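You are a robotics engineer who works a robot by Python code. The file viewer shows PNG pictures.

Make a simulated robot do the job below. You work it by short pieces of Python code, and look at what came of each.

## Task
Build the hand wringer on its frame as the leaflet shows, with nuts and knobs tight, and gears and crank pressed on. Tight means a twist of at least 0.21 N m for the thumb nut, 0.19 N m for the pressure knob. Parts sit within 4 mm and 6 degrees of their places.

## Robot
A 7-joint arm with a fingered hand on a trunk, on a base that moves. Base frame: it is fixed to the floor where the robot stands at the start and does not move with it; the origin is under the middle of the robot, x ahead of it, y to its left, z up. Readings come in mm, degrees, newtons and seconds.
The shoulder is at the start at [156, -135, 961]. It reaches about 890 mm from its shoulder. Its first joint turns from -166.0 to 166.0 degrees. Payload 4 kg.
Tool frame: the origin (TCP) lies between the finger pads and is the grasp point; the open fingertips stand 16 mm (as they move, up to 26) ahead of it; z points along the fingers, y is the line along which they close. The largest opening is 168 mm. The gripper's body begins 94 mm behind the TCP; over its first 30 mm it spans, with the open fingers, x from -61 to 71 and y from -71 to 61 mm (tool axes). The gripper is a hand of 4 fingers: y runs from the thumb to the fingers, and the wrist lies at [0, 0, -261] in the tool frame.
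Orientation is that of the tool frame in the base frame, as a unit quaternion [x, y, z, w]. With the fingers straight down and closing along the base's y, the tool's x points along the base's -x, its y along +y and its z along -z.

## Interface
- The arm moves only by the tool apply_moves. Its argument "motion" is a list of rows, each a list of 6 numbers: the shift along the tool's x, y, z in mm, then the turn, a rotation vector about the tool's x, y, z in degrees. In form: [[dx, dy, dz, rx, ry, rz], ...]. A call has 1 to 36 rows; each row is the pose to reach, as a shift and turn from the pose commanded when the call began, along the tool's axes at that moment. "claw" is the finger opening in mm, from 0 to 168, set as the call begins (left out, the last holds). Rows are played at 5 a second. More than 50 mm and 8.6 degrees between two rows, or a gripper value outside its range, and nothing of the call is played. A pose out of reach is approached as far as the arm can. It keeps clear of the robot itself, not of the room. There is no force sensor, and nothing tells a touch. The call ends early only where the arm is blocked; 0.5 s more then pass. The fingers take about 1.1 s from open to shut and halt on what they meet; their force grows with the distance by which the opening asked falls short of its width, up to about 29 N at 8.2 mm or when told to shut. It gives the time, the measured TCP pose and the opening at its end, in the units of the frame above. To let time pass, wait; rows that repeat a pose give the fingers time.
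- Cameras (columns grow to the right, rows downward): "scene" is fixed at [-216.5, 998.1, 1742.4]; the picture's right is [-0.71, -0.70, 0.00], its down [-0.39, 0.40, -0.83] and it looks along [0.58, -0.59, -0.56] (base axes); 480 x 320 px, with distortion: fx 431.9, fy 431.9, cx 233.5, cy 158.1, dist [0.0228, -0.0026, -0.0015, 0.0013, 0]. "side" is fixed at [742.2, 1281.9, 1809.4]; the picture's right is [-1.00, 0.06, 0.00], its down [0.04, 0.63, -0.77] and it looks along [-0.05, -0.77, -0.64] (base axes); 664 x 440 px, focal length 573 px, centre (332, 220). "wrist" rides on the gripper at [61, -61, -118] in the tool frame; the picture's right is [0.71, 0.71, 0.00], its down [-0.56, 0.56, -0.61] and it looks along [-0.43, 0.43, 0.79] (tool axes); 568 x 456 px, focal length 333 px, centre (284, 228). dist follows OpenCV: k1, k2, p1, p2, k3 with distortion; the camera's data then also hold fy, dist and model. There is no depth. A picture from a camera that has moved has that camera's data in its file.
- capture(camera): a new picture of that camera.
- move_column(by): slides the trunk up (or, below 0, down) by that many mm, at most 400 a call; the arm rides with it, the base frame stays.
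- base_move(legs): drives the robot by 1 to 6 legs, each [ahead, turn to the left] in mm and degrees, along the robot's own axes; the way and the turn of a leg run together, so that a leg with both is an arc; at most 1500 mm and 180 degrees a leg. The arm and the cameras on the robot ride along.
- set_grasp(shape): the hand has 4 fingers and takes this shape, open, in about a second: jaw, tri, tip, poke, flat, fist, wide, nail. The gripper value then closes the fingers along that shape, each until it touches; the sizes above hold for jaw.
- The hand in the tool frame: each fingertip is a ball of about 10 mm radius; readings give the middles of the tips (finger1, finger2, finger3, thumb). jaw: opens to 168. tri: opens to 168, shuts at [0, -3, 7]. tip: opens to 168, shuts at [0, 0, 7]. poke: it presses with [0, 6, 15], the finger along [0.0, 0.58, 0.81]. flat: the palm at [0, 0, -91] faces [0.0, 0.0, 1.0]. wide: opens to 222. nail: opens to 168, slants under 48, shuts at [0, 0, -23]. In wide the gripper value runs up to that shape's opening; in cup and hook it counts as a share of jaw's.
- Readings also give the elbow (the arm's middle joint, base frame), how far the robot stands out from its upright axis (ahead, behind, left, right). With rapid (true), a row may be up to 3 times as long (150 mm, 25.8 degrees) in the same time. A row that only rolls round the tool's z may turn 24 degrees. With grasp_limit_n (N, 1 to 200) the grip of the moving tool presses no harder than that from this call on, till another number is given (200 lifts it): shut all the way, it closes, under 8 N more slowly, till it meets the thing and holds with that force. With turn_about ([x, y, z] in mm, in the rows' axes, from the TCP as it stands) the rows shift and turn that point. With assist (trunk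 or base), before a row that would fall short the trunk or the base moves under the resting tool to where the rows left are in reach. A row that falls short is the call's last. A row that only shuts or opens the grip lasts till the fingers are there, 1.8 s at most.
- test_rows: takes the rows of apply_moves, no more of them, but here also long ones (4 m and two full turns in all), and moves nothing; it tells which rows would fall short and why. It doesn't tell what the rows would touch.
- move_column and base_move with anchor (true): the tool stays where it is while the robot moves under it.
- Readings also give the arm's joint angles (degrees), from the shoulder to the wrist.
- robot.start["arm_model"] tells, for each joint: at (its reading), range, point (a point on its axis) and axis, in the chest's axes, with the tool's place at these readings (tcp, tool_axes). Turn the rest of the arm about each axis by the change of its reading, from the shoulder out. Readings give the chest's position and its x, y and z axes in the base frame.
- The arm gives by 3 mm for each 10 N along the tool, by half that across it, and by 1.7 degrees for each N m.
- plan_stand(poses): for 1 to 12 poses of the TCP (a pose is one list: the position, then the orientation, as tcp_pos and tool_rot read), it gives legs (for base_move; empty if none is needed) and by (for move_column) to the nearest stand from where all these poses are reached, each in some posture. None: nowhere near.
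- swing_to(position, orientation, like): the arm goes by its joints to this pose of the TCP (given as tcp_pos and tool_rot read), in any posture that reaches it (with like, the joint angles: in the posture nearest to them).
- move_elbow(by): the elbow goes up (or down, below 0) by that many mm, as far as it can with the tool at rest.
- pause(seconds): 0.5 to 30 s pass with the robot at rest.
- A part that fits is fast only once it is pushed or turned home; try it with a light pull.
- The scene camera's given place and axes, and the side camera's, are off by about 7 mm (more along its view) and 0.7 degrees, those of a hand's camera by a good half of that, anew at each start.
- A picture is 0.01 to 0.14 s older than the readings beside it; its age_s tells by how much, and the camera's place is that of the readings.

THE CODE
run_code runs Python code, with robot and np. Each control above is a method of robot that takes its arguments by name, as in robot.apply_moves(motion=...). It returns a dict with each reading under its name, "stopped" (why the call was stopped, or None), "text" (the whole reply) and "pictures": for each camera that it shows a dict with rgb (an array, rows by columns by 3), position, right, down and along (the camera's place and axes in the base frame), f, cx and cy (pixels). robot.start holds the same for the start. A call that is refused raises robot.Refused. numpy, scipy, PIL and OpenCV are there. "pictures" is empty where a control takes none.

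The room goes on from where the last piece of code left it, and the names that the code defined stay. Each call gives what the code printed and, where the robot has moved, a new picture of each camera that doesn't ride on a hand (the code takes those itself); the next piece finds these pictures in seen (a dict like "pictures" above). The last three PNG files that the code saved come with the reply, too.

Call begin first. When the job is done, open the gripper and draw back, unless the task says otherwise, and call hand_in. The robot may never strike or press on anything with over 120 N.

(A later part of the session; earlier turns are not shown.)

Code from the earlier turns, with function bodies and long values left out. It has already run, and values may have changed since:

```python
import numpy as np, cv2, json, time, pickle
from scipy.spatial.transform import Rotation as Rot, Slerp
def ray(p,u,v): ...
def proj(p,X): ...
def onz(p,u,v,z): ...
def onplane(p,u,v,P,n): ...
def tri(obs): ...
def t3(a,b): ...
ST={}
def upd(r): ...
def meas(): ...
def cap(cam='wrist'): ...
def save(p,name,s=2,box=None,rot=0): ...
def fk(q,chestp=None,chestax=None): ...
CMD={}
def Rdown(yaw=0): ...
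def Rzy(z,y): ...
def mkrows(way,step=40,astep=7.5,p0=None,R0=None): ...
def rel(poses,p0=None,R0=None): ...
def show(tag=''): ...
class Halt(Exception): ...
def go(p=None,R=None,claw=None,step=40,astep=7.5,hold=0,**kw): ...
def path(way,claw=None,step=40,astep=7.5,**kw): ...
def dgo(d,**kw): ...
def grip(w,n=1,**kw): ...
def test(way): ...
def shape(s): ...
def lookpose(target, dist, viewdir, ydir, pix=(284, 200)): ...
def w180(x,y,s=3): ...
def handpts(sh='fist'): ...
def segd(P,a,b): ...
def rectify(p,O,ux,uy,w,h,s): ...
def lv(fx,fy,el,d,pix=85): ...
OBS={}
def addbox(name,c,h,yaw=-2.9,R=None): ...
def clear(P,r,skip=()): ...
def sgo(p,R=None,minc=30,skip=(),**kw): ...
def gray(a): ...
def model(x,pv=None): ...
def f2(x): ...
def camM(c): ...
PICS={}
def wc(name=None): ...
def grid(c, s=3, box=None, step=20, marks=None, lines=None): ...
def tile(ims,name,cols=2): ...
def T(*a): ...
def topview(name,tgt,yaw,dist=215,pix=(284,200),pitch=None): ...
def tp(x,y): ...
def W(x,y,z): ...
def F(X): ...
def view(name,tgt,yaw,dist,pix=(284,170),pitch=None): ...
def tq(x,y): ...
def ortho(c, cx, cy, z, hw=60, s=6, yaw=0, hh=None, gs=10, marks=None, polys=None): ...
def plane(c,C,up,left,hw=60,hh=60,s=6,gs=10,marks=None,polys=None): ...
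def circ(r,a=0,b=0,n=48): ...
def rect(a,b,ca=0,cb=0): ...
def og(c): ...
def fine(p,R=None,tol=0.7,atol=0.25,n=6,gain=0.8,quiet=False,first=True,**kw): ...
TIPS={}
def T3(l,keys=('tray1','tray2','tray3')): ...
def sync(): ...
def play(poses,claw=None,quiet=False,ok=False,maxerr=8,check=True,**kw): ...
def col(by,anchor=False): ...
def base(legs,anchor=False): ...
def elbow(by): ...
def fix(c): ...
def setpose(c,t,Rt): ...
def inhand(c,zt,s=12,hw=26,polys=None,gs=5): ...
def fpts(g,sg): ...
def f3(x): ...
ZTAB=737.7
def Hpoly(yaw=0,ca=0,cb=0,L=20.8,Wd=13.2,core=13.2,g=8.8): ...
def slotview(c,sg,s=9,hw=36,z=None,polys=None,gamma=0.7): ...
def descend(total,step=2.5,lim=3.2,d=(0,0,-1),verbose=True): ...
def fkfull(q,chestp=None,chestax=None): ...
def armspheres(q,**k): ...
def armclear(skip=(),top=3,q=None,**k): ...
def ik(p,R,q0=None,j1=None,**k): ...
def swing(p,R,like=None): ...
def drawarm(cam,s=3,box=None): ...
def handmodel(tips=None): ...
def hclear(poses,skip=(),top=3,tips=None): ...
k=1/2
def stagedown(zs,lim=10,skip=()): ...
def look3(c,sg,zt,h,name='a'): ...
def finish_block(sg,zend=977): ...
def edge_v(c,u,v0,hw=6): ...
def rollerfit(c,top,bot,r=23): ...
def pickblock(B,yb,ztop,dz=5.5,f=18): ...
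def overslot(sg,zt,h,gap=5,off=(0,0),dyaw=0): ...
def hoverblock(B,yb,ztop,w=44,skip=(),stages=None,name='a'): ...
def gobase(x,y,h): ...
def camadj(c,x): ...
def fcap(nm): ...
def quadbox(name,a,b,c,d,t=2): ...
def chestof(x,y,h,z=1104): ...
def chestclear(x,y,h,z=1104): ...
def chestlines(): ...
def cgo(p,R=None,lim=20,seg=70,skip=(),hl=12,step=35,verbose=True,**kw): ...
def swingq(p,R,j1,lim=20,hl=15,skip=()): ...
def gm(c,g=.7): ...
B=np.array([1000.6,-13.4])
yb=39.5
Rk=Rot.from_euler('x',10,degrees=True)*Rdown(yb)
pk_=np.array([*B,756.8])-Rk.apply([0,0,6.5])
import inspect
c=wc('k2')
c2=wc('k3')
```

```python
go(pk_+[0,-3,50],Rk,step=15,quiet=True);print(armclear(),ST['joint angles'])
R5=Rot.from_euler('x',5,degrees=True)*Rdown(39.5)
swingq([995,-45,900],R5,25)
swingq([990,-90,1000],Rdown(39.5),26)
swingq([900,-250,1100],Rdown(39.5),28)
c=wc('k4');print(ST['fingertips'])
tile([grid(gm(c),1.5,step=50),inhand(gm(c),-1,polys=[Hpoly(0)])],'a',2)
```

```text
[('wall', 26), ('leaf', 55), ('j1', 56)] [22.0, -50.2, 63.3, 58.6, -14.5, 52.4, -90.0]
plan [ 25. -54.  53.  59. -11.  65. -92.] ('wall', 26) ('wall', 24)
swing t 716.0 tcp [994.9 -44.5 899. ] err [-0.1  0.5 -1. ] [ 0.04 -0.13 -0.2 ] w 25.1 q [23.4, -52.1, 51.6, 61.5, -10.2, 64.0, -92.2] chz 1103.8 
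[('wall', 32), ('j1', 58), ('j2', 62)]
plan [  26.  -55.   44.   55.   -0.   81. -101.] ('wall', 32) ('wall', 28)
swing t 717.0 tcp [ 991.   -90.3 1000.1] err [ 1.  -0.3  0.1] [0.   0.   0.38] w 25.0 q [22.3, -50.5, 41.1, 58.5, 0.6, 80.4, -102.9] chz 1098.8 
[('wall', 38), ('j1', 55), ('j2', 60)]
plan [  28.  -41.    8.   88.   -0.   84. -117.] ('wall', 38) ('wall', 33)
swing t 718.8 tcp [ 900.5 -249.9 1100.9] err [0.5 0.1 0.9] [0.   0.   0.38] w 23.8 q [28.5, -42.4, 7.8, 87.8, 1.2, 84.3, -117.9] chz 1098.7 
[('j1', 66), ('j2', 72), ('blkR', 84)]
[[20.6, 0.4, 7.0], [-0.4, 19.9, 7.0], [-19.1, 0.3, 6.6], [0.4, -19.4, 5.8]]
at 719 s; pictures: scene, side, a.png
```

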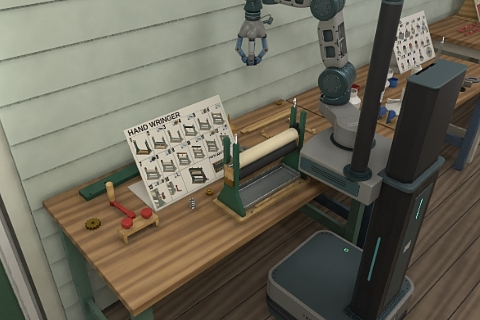

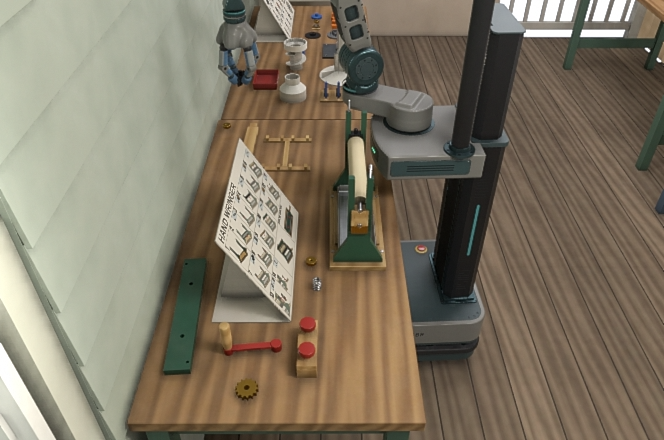

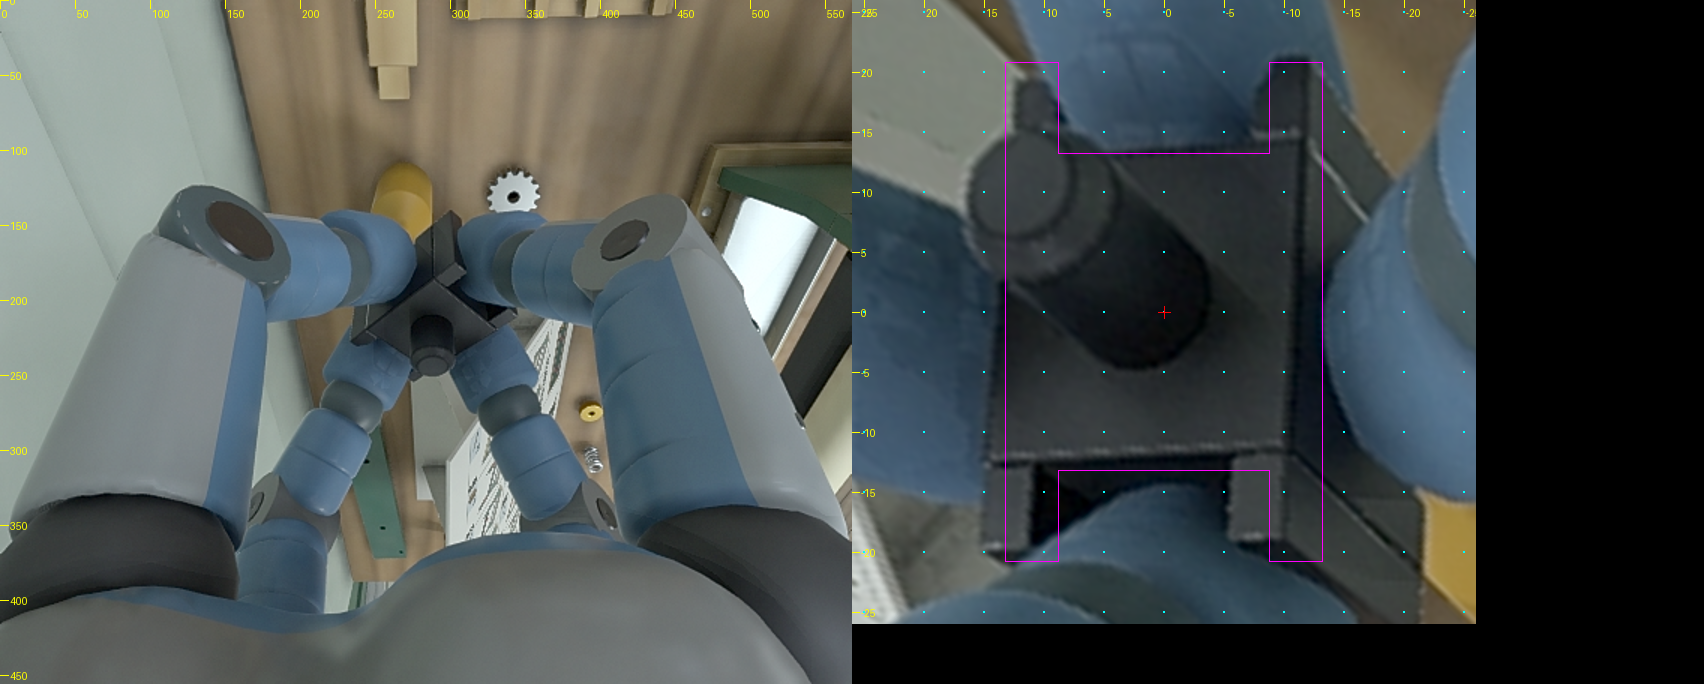

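```python
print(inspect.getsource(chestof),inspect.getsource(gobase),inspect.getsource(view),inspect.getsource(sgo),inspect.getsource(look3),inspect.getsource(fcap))
J,A,t,TR=fkfull(ST['joint angles']);print(J.round())
qh=np.array([0,-40,20,90,0,60,-60.])
for xy in [(670,-360),(550,-380),(600,-400),(620,-330),(560,-450),(640,-470),(660,-280),(520,-330)]:
    p=np.array([*xy,763.])
    q,e=ik(p,Rk,j1=None);q2,e2=ik(p,Rdown(0),q0=qh,**chestof(143,0,0))
    print(xy,q.round(),round(e,1),armclear(q=q,top=2),'| home',q2.round(),round(e2,1),armclear(q=q2,top=2,**chestof(143,0,0)),hclear([(p,Rk)],skip=('table',),top=2))
```

```text
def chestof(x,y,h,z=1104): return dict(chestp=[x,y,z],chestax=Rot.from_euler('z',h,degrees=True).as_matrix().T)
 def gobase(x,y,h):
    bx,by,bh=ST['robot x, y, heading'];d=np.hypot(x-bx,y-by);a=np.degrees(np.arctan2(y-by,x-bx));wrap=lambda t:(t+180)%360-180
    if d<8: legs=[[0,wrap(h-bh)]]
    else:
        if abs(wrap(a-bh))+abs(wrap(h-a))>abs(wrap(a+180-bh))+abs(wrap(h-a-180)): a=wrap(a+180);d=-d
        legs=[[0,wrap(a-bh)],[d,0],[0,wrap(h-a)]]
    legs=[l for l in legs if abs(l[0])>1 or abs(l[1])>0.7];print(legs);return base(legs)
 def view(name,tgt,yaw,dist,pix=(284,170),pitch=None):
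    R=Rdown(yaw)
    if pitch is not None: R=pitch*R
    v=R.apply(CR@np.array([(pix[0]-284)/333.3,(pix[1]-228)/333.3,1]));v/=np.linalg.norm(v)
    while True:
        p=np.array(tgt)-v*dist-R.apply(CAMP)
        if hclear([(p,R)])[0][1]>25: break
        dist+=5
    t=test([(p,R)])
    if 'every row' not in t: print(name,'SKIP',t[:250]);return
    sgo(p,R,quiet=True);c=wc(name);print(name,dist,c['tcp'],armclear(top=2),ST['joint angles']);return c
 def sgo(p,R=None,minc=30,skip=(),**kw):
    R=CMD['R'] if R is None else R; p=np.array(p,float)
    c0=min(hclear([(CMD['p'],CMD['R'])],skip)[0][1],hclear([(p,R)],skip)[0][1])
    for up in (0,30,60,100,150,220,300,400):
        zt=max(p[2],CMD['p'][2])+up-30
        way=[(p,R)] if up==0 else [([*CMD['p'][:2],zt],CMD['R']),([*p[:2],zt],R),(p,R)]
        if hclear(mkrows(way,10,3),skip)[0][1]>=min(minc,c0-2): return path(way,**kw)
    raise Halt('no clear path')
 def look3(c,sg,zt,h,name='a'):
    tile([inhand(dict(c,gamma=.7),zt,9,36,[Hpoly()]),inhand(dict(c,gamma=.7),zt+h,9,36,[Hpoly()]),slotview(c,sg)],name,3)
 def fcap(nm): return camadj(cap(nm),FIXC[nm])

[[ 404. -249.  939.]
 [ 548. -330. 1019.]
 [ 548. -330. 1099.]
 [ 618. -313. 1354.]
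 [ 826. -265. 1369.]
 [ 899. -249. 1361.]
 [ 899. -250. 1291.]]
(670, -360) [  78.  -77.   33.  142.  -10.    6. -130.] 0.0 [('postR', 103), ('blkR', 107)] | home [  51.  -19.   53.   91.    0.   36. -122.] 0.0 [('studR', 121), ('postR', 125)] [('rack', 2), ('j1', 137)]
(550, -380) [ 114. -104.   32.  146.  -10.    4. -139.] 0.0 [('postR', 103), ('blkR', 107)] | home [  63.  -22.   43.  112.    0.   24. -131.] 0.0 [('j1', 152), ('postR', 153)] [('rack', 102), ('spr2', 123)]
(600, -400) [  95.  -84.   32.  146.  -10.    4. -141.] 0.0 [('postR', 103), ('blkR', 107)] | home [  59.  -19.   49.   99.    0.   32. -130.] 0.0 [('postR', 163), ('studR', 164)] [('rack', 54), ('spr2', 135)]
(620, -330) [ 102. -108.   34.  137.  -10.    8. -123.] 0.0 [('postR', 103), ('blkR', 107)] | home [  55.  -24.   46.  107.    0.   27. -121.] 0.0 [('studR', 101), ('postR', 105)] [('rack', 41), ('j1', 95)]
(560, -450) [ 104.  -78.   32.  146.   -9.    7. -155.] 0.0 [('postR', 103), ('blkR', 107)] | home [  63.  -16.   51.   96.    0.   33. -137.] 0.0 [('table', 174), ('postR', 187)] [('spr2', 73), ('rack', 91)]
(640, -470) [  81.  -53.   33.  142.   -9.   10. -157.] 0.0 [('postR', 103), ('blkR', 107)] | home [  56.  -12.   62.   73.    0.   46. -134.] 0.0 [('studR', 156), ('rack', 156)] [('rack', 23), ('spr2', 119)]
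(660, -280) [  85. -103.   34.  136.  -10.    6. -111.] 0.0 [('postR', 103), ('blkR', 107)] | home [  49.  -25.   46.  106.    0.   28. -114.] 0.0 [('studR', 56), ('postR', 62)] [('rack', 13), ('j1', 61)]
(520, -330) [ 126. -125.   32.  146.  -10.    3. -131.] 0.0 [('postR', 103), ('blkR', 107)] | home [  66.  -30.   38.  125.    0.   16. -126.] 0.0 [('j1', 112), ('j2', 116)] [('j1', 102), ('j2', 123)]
at 719 s; pictures: none, as the robot has not moved
```

```python
for xy in [(740,-225),(760,-230),(760,-550),(700,-550),(800,-550)]:
  for yw in (0,-3.5,39.5):
    p=np.array([*xy,763.])
    q,e=ik(p,Rdown(yw),j1=None)
    print(xy,yw,q.round(),round(e,1),armclear(q=q,top=2),hclear([(p,Rdown(yw))],skip=('table',),top=2,tips=TIPS['tip',45]))
print(OBS['table'])
```

```text
(740, -225) 0 [ 54. -89.  35. 130.   0.  15. -57.] 0.0 [('postR', 90), ('studR', 92)] [('rack', 14), ('bar', 41)]
(740, -225) -3.5 [ 55. -89.  36. 129.   0.  15. -53.] 0.0 [('postR', 90), ('studR', 92)] [('rack', 14), ('fbase', 37)]
(740, -225) 39.5 [ 50. -84.  34. 132.   0.  13. -96.] 0.0 [('postR', 90), ('studR', 93)] [('rack', 25), ('footR', 47)]
(760, -230) 0 [ 49. -80.  35. 130.   0.  15. -60.] 0.0 [('j1', 98), ('j2', 102)] [('rack', 12), ('bar', 24)]
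(760, -230) -3.5 [ 52. -84.  36. 128.   0.  16. -56.] 0.0 [('j1', 101), ('postR', 103)] [('rack', 12), ('bar', 23)]
(760, -230) 39.5 [ 58. -89.  38. 124.   0.  18. -99.] 0.0 [('postR', 103), ('j1', 106)] [('rack', 22), ('oil', 40)]
(760, -550) 0 [  69.  -44.   40.  119.   -0.   21. -116.] 0.0 [('postR', 103), ('blkR', 107)] [('bar', 10), ('rack', 18)]
(760, -550) -3.5 [  65.  -38.   39.  121.   -0.   20. -114.] 0.0 [('postR', 103), ('blkR', 107)] [('bar', 10), ('rack', 18)]
(760, -550) 39.5 [  69.  -44.   40.  119.   -0.   21. -156.] 0.0 [('postR', 103), ('blkR', 107)] [('rack', 1), ('bar', 32)]
(700, -550) 0 [  69.  -39.   35.  132.   -0.   13. -121.] 0.0 [('postR', 103), ('blkR', 107)] [('rack', 21), ('bar', 55)]
(700, -550) -3.5 [  69.  -38.   35.  132.   -0.   13. -118.] 0.0 [('postR', 103), ('blkR', 107)] [('rack', 21), ('bar', 55)]
(700, -550) 39.5 [  75.  -47.   36.  129.   -0.   15. -158.] 0.0 [('postR', 103), ('blkR', 107)] [('rack', 1), ('bar', 89)]
(800, -550) 0 [  60.  -34.   42.  114.   -0.   24. -117.] 0.0 [('postR', 103), ('blkR', 107)] [('bar', 10), ('rack', 16)]
(800, -550) -3.5 [  59.  -33.   42.  114.   -0.   24. -113.] 0.0 [('postR', 103), ('blkR', 107)] [('bar', 10), ('rack', 16)]
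(800, -550) 39.5 [  65.  -41.   43.  112.   -0.   26. -154.] 0.0 [('postR', 103), ('blkR', 107)] [('bar', 10), ('rack', 21)]
(array([772.,  -6., 716.]), array([309., 630.,  22.]), Rotation.from_matrix(array([[ 1.  ,  0.06,  0.  ],
                            [-0.06,  1.  , -0.  ],
                            [-0.  ,  0.  ,  1.  ]])))
at 719 s; pictures: none, as the robot has not moved
```

```python
Rs=Rot.from_euler('z',-43,degrees=True)*Rk
ps=np.array([735,-215,763.2])
for z in (1000,900,800,763.2):
    q,e=ik([735,-215,z],Rs,j1=50);print(z,q.round(),e,armclear(q=q,top=2),hclear([([735,-215,z],Rs)],top=3))
swingq([790,-235,1000],Rdown(10),42)
swingq([735,-215,850],Rs,50)
c=wc('k5');tile([grid(gm(c),1.5,step=50,marks=[[735,-215,ZTAB]])],'a',1)
```

```text
1000 [ 50. -83. -15. 134.  -4.  52. -51.] 0.00016123942715089534 [('j1', 99), ('j2', 103)] [('postR', 73), ('studR', 79), ('blkR', 90)]
900 [ 50. -83.  -1. 143.  -3.  28. -52.] 0.00020410927764073043 [('studR', 98), ('j1', 99)] [('postR', 71), ('blkR', 77), ('studR', 78)]
800 [ 50. -83.  23. 144.  -2.   4. -54.] 0.00025480288189863267 [('postR', 75), ('studR', 77)] [('table', 42), ('rack', 49), ('foot2R', 61)]
763.2 [ 50. -83.  32. 142.  -2.  -4. -54.] 0.0002725982842574235 [('postR', 71), ('studR', 78)] [('table', 5), ('rack', 22), ('fbase', 49)]
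plan [ 42. -68.  -3. 121.   0.  62. -74.] ('j1', 66) ('wall', 114)
swing t 720.3 tcp [ 790.1 -234.2  999. ] err [ 0.1  0.8 -1. ] [-0.22 -0.13 -0.12] w 24.4 q [37.7, -63.5, -5.3, 123.3, 0.4, 62.0, -75.1] chz 1099.1 
[('j1', 83), ('j2', 90), ('postR', 95)]
plan [ 50. -83.  10. 145.  -3.  15. -53.] ('j1', 83) ('postR', 71)
swing t 721.9 tcp [ 735.2 -215.7  849.8] err [ 0.2 -0.7 -0.2] [-0.06  0.07 -0.19] w 24.4 q [49.9, -83.4, 7.8, 145.0, -2.5, 17.6, -52.7] chz 1090.4 
[('studR', 85), ('postR', 91), ('j1', 96)]
at 722 s; pictures: scene, side, a.png
```

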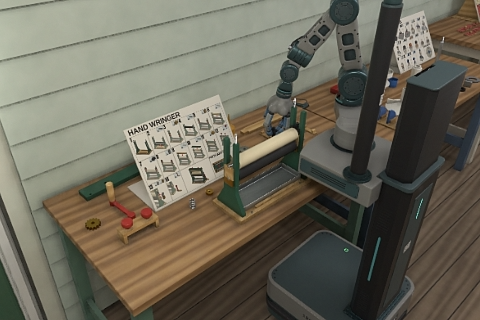

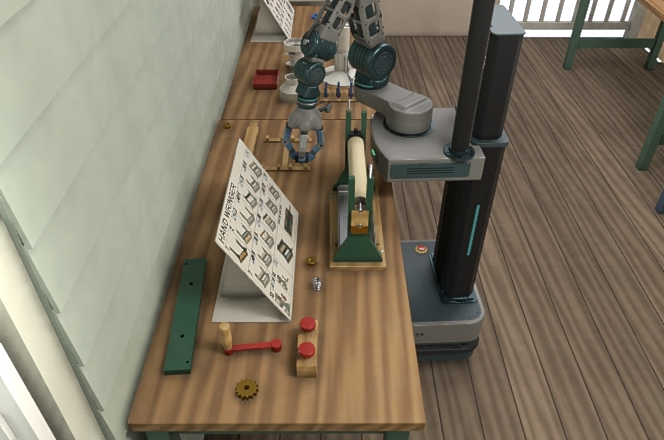

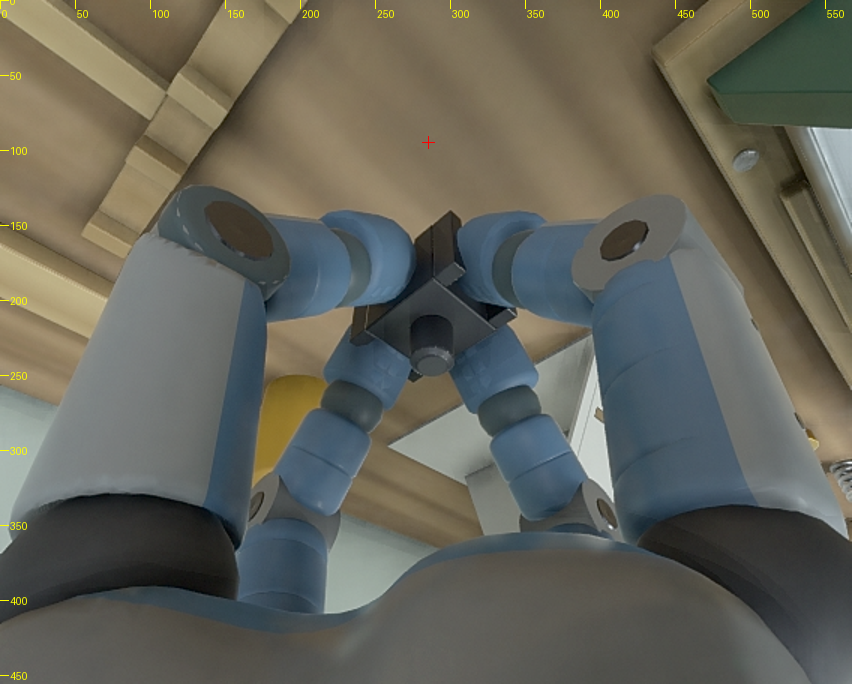

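```python
cgo([735,-215,790],Rs,seg=30,step=15,hl=10)
go([735,-215,768],Rs,step=8,quiet=True);print(armclear())
descend(4.5,1.5,lim=2.2)
grip(58,4)
go([735,-215,800],Rs,step=10,quiet=True)
c=wc('k6');tile([ortho(gm(c),735,-215,763.7,30,10,-3.5,30,gs=5,polys=[Hpoly(0)]),grid(gm(c),1.3,step=50)],'a',2)
```

```text
[ 736.3 -218.4  820.1] [54.5, -87.8, 16.3, 142.0, -2.5, 12.2, -53.1] [('studR', 80)] ('table', 62)
[ 735.  -217.6  790.3] [52.4, -85.6, 19.1, 143.3, -2.5, 8.1, -53.4] [('postR', 75)] ('table', 32)
[('postR', 72), ('studR', 78), ('blkR', 83)]
[ 162.67 -217.31  766.8 ] [ 1.76 -0.9   0.3 ] [-0.05  0.18 -0.06] 24.1
[ 161.74 -216.77  766.5 ] [ 0.82 -0.35  1.5 ] [-0.05  0.18 -0.06] 23.9
[ 160.96 -217.11  762.6 ] [ 0.04 -0.7  -0.9 ] [-0.05  0.18 -0.06] 23.9
 t 729.1 tcp [ 735.1 -215.7  762.5] err [ 0.1 -0.7 -1. ] [-0.05  0.18 -0.06] w 57.9 q [51.7, -85.3, 25.7, 142.6, -2.4, 2.2, -53.2] chz 1073.7
at 730 s; pictures: scene, side, a.png
```

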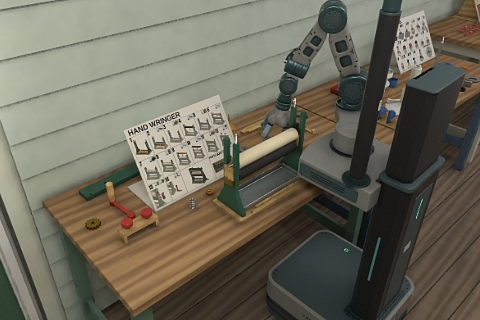

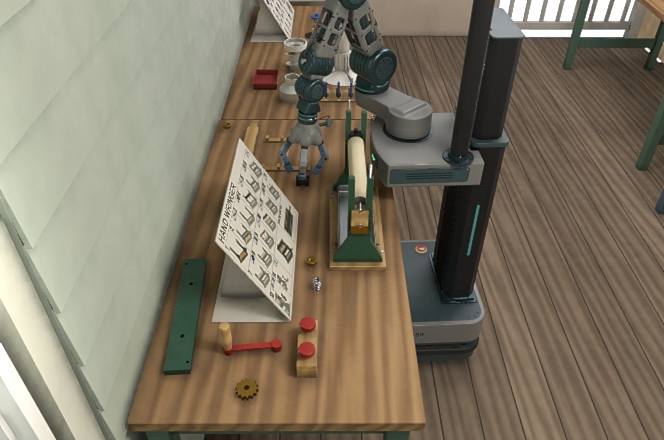

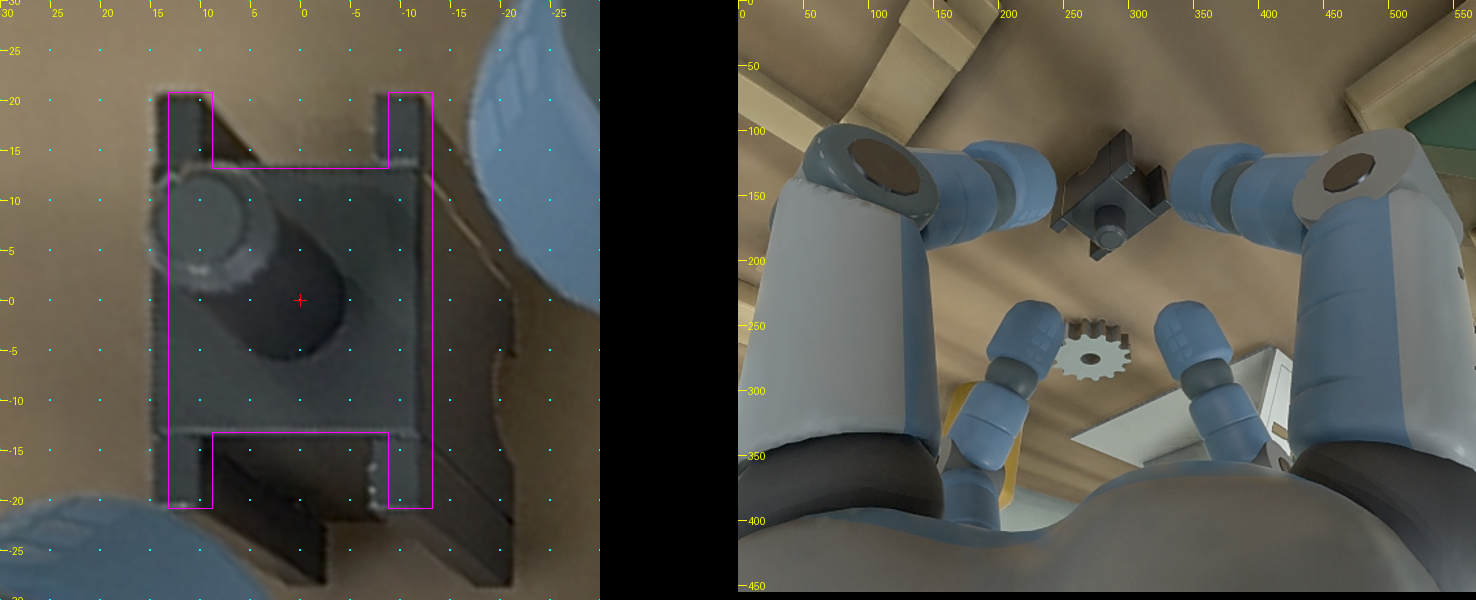

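```python
print(chestclear(347.5,-250.3,-0.6,ST['chest position'][2]),chestclear(347.5,-250.3,-0.6,1104))
go([735,-215,860],Rs,step=20,quiet=True)
col(1103-ST['chest position'][2])
print(armclear(),ST['joint angles'])
for yw in (-3.5,-45,-90,-135):
  for z in (900,765,720):
    p=[1003.3,-584,z];q,e=ik(p,Rdown(yw),j1=None);print(yw,z,q.round(),round(e,1),armclear(q=q,top=2),hclear([(p,Rdown(yw))],skip=('table',),tips=TIPS['jaw',45]))
```

```text
[('foot2R', 9)] [('foot3R', 21)]
col t 732.5 tcp [ 733.5 -214.5  890.5] err [-0.38 -0.75  1.38] [-0.05  0.18 -0.17] w 57.9 q [50.7, -84.6, 1.5, 143.5, -2.6, 25.4, -51.9] chz 1099.9 
[('studR', 96), ('postR', 98), ('j1', 100)] [50.7, -84.6, 1.5, 143.5, -2.6, 25.4, -51.9]
-3.5 900 [  43.  -20.   59.   47.    0.   74. -111.] 0.0 [('wall', -4), ('j1', 93)] [('wall', -32), ('bar', 137), ('nb', 155)]
-3.5 765 [  43.  -19.   74.   46.    0.   60. -111.] 0.0 [('wall', -4), ('j1', 93)] [('wall', -32), ('bar', 32), ('rack', 114)]
-3.5 720 [  41.  -16.   81.   41.    0.   58. -112.] 0.0 [('wall', -4), ('j1', 90)] [('wall', -32), ('bar', 4), ('rack', 106)]
-45 900 [ 42. -18.  59.  48.   0.  74. -70.] 0.0 [('wall', -4), ('j1', 92)] [('wall', -16), ('bar', 139), ('rack', 181)]
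-45 765 [ 42. -18.  74.  47.   0.  60. -70.] 0.0 [('wall', -4), ('j1', 92)] [('wall', -16), ('bar', 41), ('rack', 102)]
-45 720 [ 40. -15.  81.  41.   0.  57. -71.] 0.0 [('wall', -4), ('j1', 88)] [('wall', -16), ('bar', 18), ('rack', 92)]
-90 900 [ 41. -17.  58.  48.   0.  73. -25.] 0.0 [('wall', -4), ('j1', 90)] [('wall', -32), ('bar', 137), ('rack', 185)]
-90 765 [ 41. -17.  73.  47.   0.  59. -25.] 0.0 [('wall', -4), ('j1', 90)] [('wall', -32), ('bar', 32), ('rack', 117)]
-90 720 [ 39. -14.  81.  42.   0.  57. -26.] 0.0 [('wall', -4), ('j1', 86)] [('wall', -32), ('bar', 4), ('rack', 99)]
-135 900 [ 40. -15.  58.  49.   0.  73.  19.] 0.0 [('wall', -4), ('j1', 88)] [('wall', -16), ('bar', 139), ('rack', 180)]
-135 765 [ 40. -15.  73.  48.   0.  59.  19.] 0.0 [('wall', -4), ('j1', 88)] [('wall', -16), ('bar', 41), ('rack', 101)]
-135 720 [ 38. -13.  81.  43.   0.  57.  19.] 0.0 [('wall', -4), ('j1', 84)] [('wall', -16), ('bar', 18), ('rack', 91)]
at 733 s; pictures: scene, side
```

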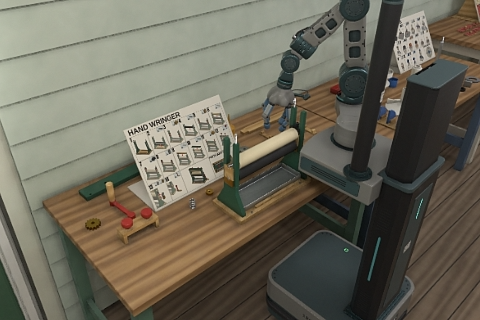

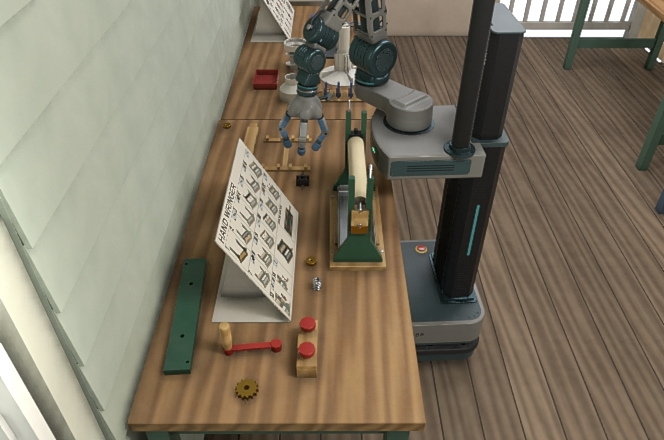

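```python
print(TIPS['tri',45],TIPS['tip',45],TIPS['nail',45],TIPS['nail',25],TIPS['nail',0])
swingq([800,-400,930],Rdown(-30),50)
grip(150,3,quiet=True)
swingq([900,-560,860],Rdown(-48),48)
c=wc('n1')
print(chestclear(347.5,-250.3,-0.6,ST['chest position'][2]))
tile([grid(gm(c),1.7,step=50,marks=[[1003.3,-584,750]]),ortho(gm(c),1003.3,-584,750,60,6,-3.6,60)],'a',2)
```

```text
[[ 30.6   0.7   6.1]
 [  0.5  29.    6.1]
 [-31.    0.    6.2]
 [  0.3 -31.5   6.2]] [[ 124.1   -0.2  -12.8]
 [   0.    32.2    6.6]
 [-124.1    0.5  -12.9]
 [  -0.5  -31.4    5.9]] [[ 123.7   -0.3  -12.2]
 [   0.8   32.5  -23.2]
 [-123.     0.1  -12.6]
 [  -0.2  -31.5  -23.5]] [[ 122.2    0.3  -11.4]
 [  -0.3   21.9  -23.8]
 [-124.2    0.3  -12.7]
 [   0.3  -22.2  -24.1]] [[ 113.5    0.1   -3.5]
 [   0.4    5.8  -23.7]
 [-113.9   -0.1   -5.5]
 [   0.2   -5.9  -24.3]]
plan [ 50. -46.   5. 128.   0.  47. -64.] ('studR', 96) ('postR', 62)
swing t 734.5 tcp [ 800.9 -400.7  929.6] err [ 0.9  -0.95 -0.4 ] [ 0.08 -0.14  0.09] w 57.9 q [49.1, -45.1, 4.3, 128.8, 0.0, 46.7, -64.9] chz 1101.7 
[('j1', 97), ('j2', 101), ('postR', 102)]
plan [ 48. -23.  38.  93.   0.  48. -68.] ('j1', 96) ('wall', 78)
swing t 737.6 tcp [ 900.  -560.6  860.1] err [ 0.  -0.6  0.1] [-0.21  0.09 -0.15] w 149.9 q [48.9, -24.3, 38.7, 92.9, 0.3, 48.4, -67.4] chz 1101.7 
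[('j1', 97), ('wall', 100), ('j2', 101)]
[('foot3R', 21)]
at 738 s; pictures: scene, side, a.png
```

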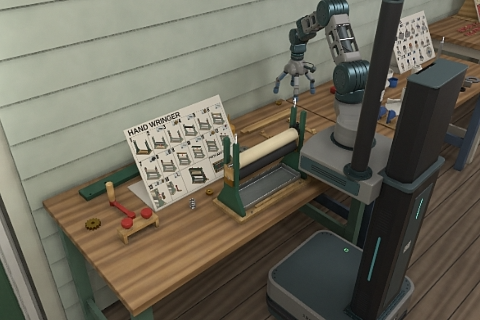

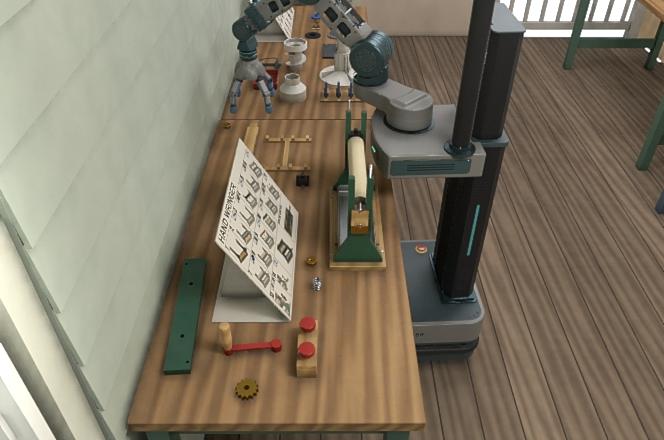

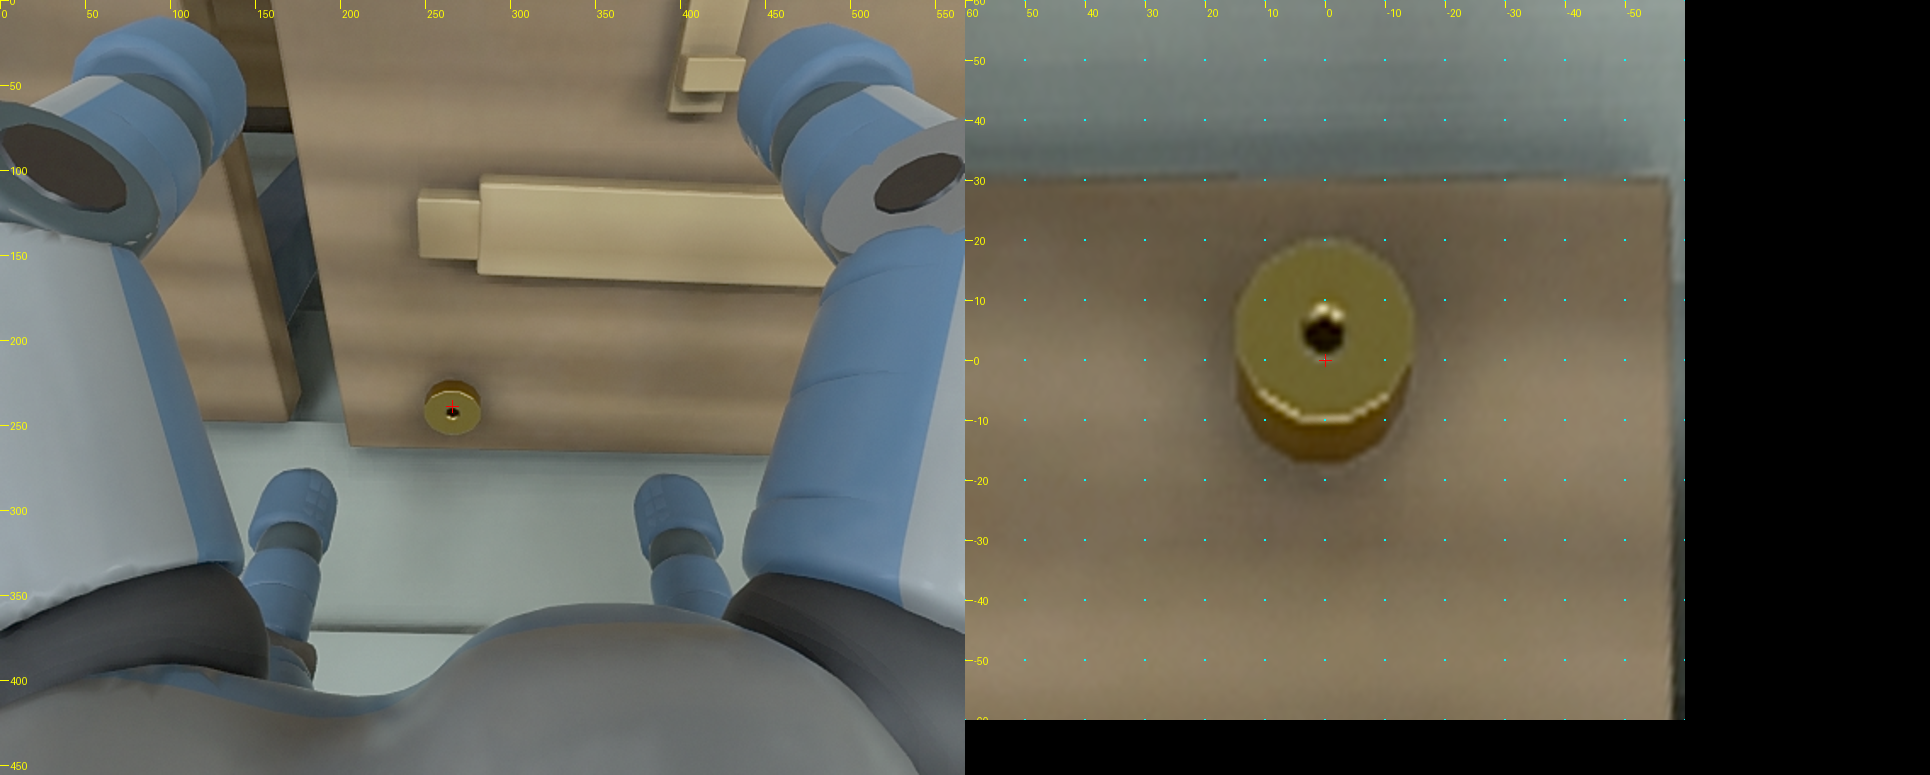

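```python
go([930,-585,960],Rdown(-48),step=25,quiet=True);c2=wc('n2');print(armclear(),hclear([(CMD['p'],CMD['R'])]))
go([880,-585,800],Rdown(-48),step=25,quiet=True);c3=wc('n3');print(armclear(),hclear([(CMD['p'],CMD['R'])]))
tile([grid(gm(c2),1.7,step=50),grid(gm(c3),1.7,step=50)],'a',2)
```

```text
[('wall', 68), ('j1', 94), ('j2', 98)] [('wall', 46), ('nb', 119), ('rack', 182)]
[('j1', 98), ('j2', 102), ('postR', 102)] [('bar', 31), ('rack', 40), ('table', 44)]
at 741 s; pictures: scene, side, a.png
```

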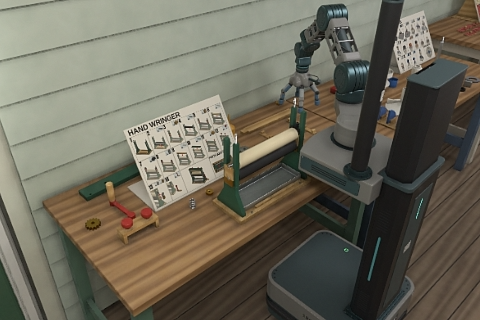

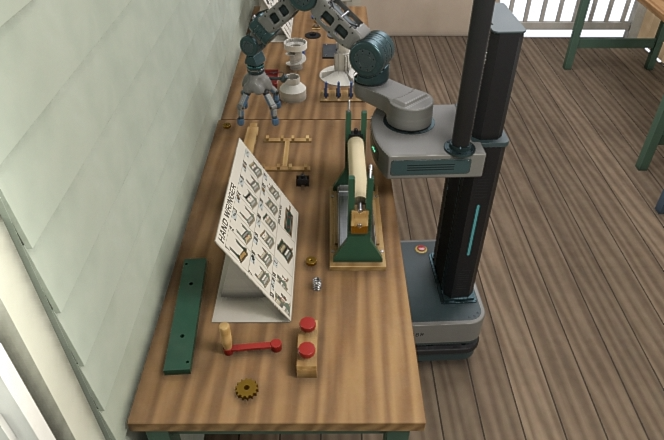

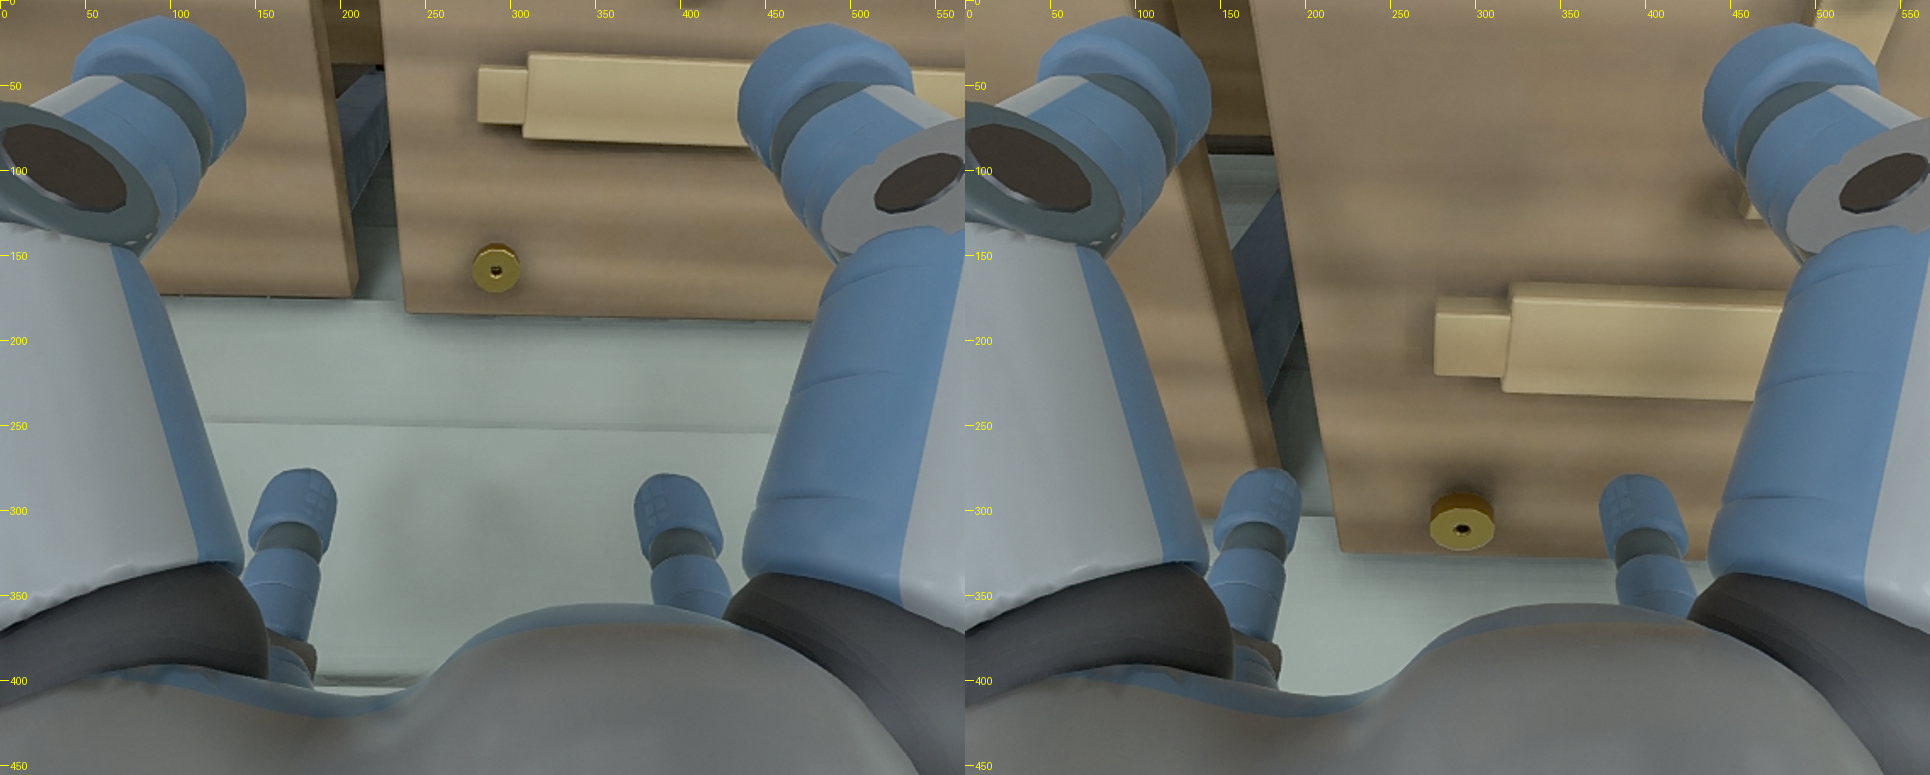

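```python
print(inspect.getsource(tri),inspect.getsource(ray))
n1,n2,n3=PICS['n1'],PICS['n2'],PICS['n3'];k=1.7
print(tri([(n1,452.5/k,411.5/k),(n2,496/k,271/k),(n3,498/k,529/k)]))
print(tri([(n1,350/k,445/k),(n2,406/k,312/k),(n3,376/k,551/k)]))
def line2(obs,dirv):
    # horizontal line with direction dirv: intersect planes
    A=[];b=[]
    for c,u,v in obs:
        o,d=ray(c,u,v);n=np.cross(d,dirv);n/=np.linalg.norm(n);A.append(n);b.append(n@o)
    A.append(dirv);b.append(np.array(dirv)@np.array([1010,-584,750]))
    x=np.linalg.lstsq(np.array(A),np.array(b),rcond=None)[0];return x,np.array(A)@x-b
dv=Rot.from_euler('z',-3.6,degrees=True).apply([0,1,0])
print(line2([(n1,320/k,422/k),(n2,380/k,300/k),(n3,355/k,516/k)],dv))
print(line2([(n1,350/k,631/k),(n2,450/k,426/k)],dv))
print(OBS['wall'])
```

```text
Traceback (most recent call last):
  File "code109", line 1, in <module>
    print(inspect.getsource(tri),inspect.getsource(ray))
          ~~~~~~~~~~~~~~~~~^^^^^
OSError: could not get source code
at 741 s; pictures: none, as the robot has not moved
```

```python
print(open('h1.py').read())
n1,n2,n3=PICS['n1'],PICS['n2'],PICS['n3'];k=1.7
print(tri([(n1,452.5/k,411.5/k),(n2,496/k,271/k),(n3,498/k,529/k)]))
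print(tri([(n1,350/k,445/k),(n2,406/k,312/k),(n3,376/k,551/k)]))
def line2(obs,dirv,ref):
    A=[];b=[]
    for c,u,v in obs:
        o,d=ray(c,u,v);n=np.cross(d,dirv);n/=np.linalg.norm(n);A.append(n);b.append(n@o)
    A.append(dirv);b.append(np.array(dirv)@np.array(ref))
    x=np.linalg.lstsq(np.array(A),np.array(b),rcond=None)[0];return x,np.array(A)@x-b
dv=Rot.from_euler('z',-3.6,degrees=True).apply([0,1,0])
print(line2([(n1,320/k,422/k),(n2,380/k,300/k),(n3,355/k,516/k)],dv,[1010,-584,750]))
print(line2([(n1,350/k,631/k),(n2,450/k,426/k)],dv,[1010,-584,750]))
print(OBS['wall'])
```

```text
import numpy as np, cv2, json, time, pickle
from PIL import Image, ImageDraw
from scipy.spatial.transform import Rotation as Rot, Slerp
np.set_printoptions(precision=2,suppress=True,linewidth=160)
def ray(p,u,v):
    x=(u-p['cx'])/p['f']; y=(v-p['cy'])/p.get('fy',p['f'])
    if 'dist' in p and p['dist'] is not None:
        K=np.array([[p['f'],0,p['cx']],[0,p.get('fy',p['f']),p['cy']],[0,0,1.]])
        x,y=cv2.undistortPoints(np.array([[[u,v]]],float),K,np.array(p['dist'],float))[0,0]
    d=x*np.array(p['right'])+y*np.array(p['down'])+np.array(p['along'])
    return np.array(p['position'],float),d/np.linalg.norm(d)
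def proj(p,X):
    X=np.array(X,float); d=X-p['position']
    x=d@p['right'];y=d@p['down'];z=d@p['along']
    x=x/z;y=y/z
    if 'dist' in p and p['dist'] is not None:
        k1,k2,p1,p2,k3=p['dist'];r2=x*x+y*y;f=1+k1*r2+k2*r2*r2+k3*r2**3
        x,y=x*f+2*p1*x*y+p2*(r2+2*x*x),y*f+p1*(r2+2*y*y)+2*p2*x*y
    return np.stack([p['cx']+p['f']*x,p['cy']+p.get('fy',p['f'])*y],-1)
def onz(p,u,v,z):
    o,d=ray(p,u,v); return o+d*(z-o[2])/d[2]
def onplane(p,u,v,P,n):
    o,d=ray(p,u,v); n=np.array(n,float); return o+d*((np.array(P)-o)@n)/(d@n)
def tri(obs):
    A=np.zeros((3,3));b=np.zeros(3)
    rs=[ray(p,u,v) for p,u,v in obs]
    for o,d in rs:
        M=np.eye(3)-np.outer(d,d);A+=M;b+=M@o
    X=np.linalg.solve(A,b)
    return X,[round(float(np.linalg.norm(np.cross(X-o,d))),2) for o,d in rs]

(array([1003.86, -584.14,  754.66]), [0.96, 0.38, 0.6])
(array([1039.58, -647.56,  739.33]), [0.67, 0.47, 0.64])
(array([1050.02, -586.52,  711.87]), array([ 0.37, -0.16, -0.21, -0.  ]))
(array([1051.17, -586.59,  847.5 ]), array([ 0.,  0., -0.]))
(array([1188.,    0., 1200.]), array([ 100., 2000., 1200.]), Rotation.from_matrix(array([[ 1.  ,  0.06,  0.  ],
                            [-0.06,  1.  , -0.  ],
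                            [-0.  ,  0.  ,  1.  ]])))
at 741 s; pictures: none, as the robot has not moved
```

```python
go([880,-560,900],Rdown(-48),step=25,quiet=True)
ims=[]
for sh in ('flat','poke','fist'):
    shape(sh);print(sh,ST['grip_width'],ST['fingertips'])
    for w in (100,40,0):
        grip(w,4,quiet=True,grasp_limit_n=10);print(w,ST['grip_width'],ST['fingertips'])
        if w==40: ims.append(grid(gm(wc()),1,step=0))
    grip(168,4,quiet=True)
shape('jaw');tile(ims,'a',3)
```

```text
flat 160.3 [[29.1, 0.1, 17.2], [0.2, 34.9, 18.5], [-27.3, -0.7, 17.3], [-0.2, 22.0, -3.4]]
100 0.0 [[25.5, -0.5, 17.0], [0.4, 37.3, 17.6], [-26.5, -0.4, 17.8], [-0.1, 25.4, -4.5]]
40 0.0 [[25.5, -0.5, 17.0], [0.4, 37.3, 17.6], [-26.5, -0.4, 17.8], [-0.1, 25.4, -4.5]]
0 0.0 [[25.5, -0.5, 17.0], [0.4, 37.3, 17.6], [-26.5, -0.4, 17.8], [-0.1, 25.4, -4.5]]
poke 0.0 [[18.8, 0.2, -22.1], [0.6, 21.5, -21.6], [-20.0, 0.1, -23.6], [0.1, 5.8, 5.3]]
100 0.0 [[20.7, -0.2, -26.1], [0.3, 21.0, -25.7], [-20.5, 0.2, -25.3], [0.0, -1.0, 7.0]]
40 0.0 [[20.7, -0.2, -26.1], [0.3, 21.0, -25.7], [-20.5, 0.2, -25.3], [0.0, -1.0, 7.0]]
0 0.0 [[20.7, -0.2, -26.1], [0.3, 21.0, -25.7], [-20.5, 0.2, -25.3], [0.0, -1.0, 7.0]]
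fist 0.0 [[5.8, 0.2, 7.8], [0.0, 16.3, 12.4], [-5.8, 0.0, 7.3], [0.7, 10.8, -5.2]]
100 0.0 [[6.0, -0.5, 1.6], [0.0, 16.1, 7.5], [-5.9, -0.2, 2.0], [0.2, 11.0, -7.9]]
40 0.0 [[6.0, -0.5, 1.6], [0.0, 16.1, 7.5], [-6.0, -0.2, 0.8], [0.2, 11.0, -7.9]]
0 0.0 [[6.0, -0.5, 1.6], [0.0, 16.1, 7.5], [-6.0, -0.2, 0.8], [0.2, 11.0, -7.9]]
at 802 s; pictures: scene, side, a.png
```

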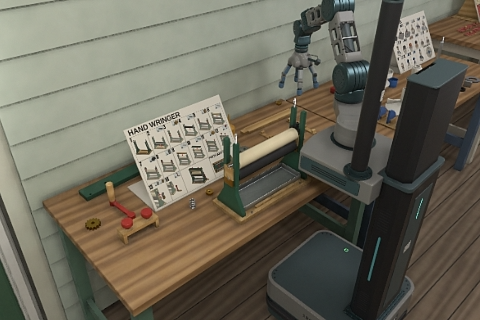

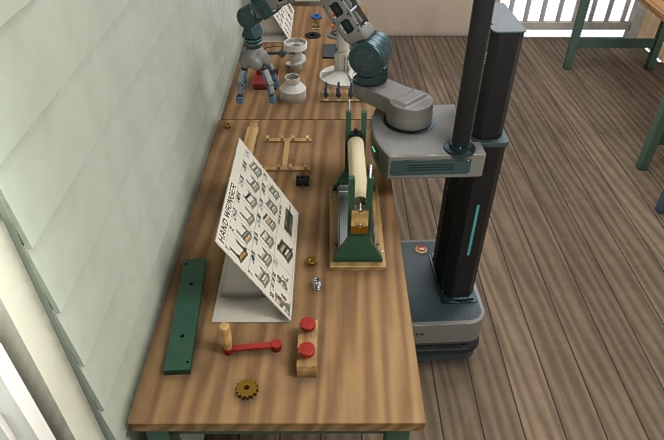

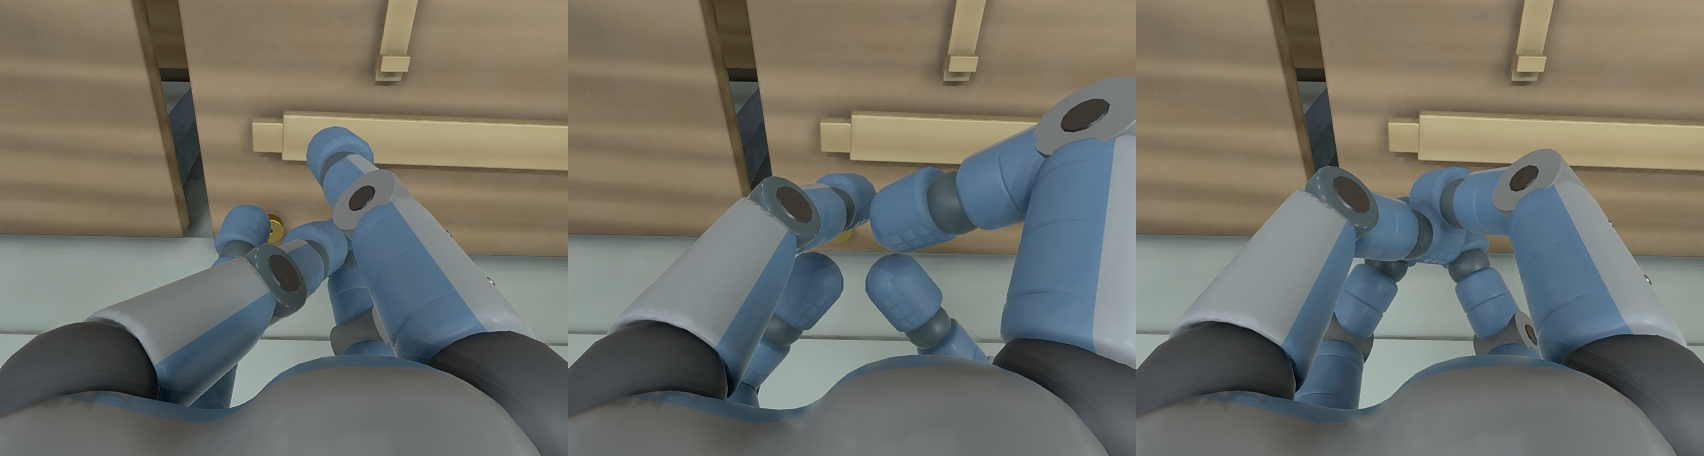

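```python
shape('flat');robot.pause(seconds=1.5);c=wc();print(ST['fingertips'])
N2=np.array([1003.9,-584.1,754.])
wy=Rot.from_euler('z',-3.6,degrees=True).apply([0,1,0]);wx=Rot.from_euler('z',-3.6,degrees=True).apply([1,0,0])
Rn=Rot.from_rotvec(wy*np.radians(-8))*Rdown(-93.6)
cg=np.array([-0.4,9.6,17.4])
pn=N2-Rn.apply(cg);print(pn)
print(Rn.apply(ST['fingertips'])+pn)
for dz in (80,30,0):
    q,e=ik(pn+[0,0,dz],Rn,j1=40);print(q.round(),e,armclear(q=q))
swingq(pn+[-50,0,70],Rn,42)
go(pn+[0,0,30],Rn,step=12,hold=1)
c=wc('n4');print(armclear())
tile([grid(gm(c),1.7,step=50,marks=[N2]),ortho(gm(c),*N2,50,7,-3.6,50,polys=[circ(14.5)])],'a',2)
```

```text
[[33.7, 0.4, 17.3], [0.2, 35.5, 18.4], [-27.7, -0.9, 17.1], [-0.7, 22.6, -4.0]]
[ 992.02 -582.95  769.89]
[[ 996.93 -549.49  752.82]
 [1029.67 -585.12  756.61]
 [ 991.77 -610.69  752.84]
 [1013.76 -585.02  777.  ]]
[ 40. -12.  50.  74.  -5.  48. -21.] 9.465530694733717e-05 [('wall', 43), ('j1', 87), ('j2', 92)]
[ 40. -12.  57.  74.  -5.  42. -22.] 9.104696370436766e-05 [('wall', 43), ('j1', 87), ('j2', 92)]
[ 40. -12.  61.  72.  -4.  40. -22.] 9.453688532928314e-05 [('wall', 43), ('j1', 87), ('j2', 92)]
plan [ 42. -12.  43.  90.  -5.  39. -24.] ('j1', 91) ('wall', 51)
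swing t 805.9 tcp [ 943.9 -584.1  839. ] err [ 1.9  -1.16 -0.94] [0.09 0.21 0.03] w 0.0 q [41.7, -11.7, 43.4, 89.7, -4.7, 40.0, -23.9] chz 1101.7 
[('j1', 90), ('wall', 91), ('j2', 94)]
 t 807.8 tcp [ 992.2 -583.5  802.1] err [ 0.18 -0.55  2.21] [0.09 0.37 0.11] w 0.0 q [37.9, -9.6, 56.6, 73.3, -4.7, 43.1, -22.1] chz 1101.7 
[('wall', 41), ('j1', 83), ('j2', 89)]
at 808 s; pictures: scene, side, a.png
```

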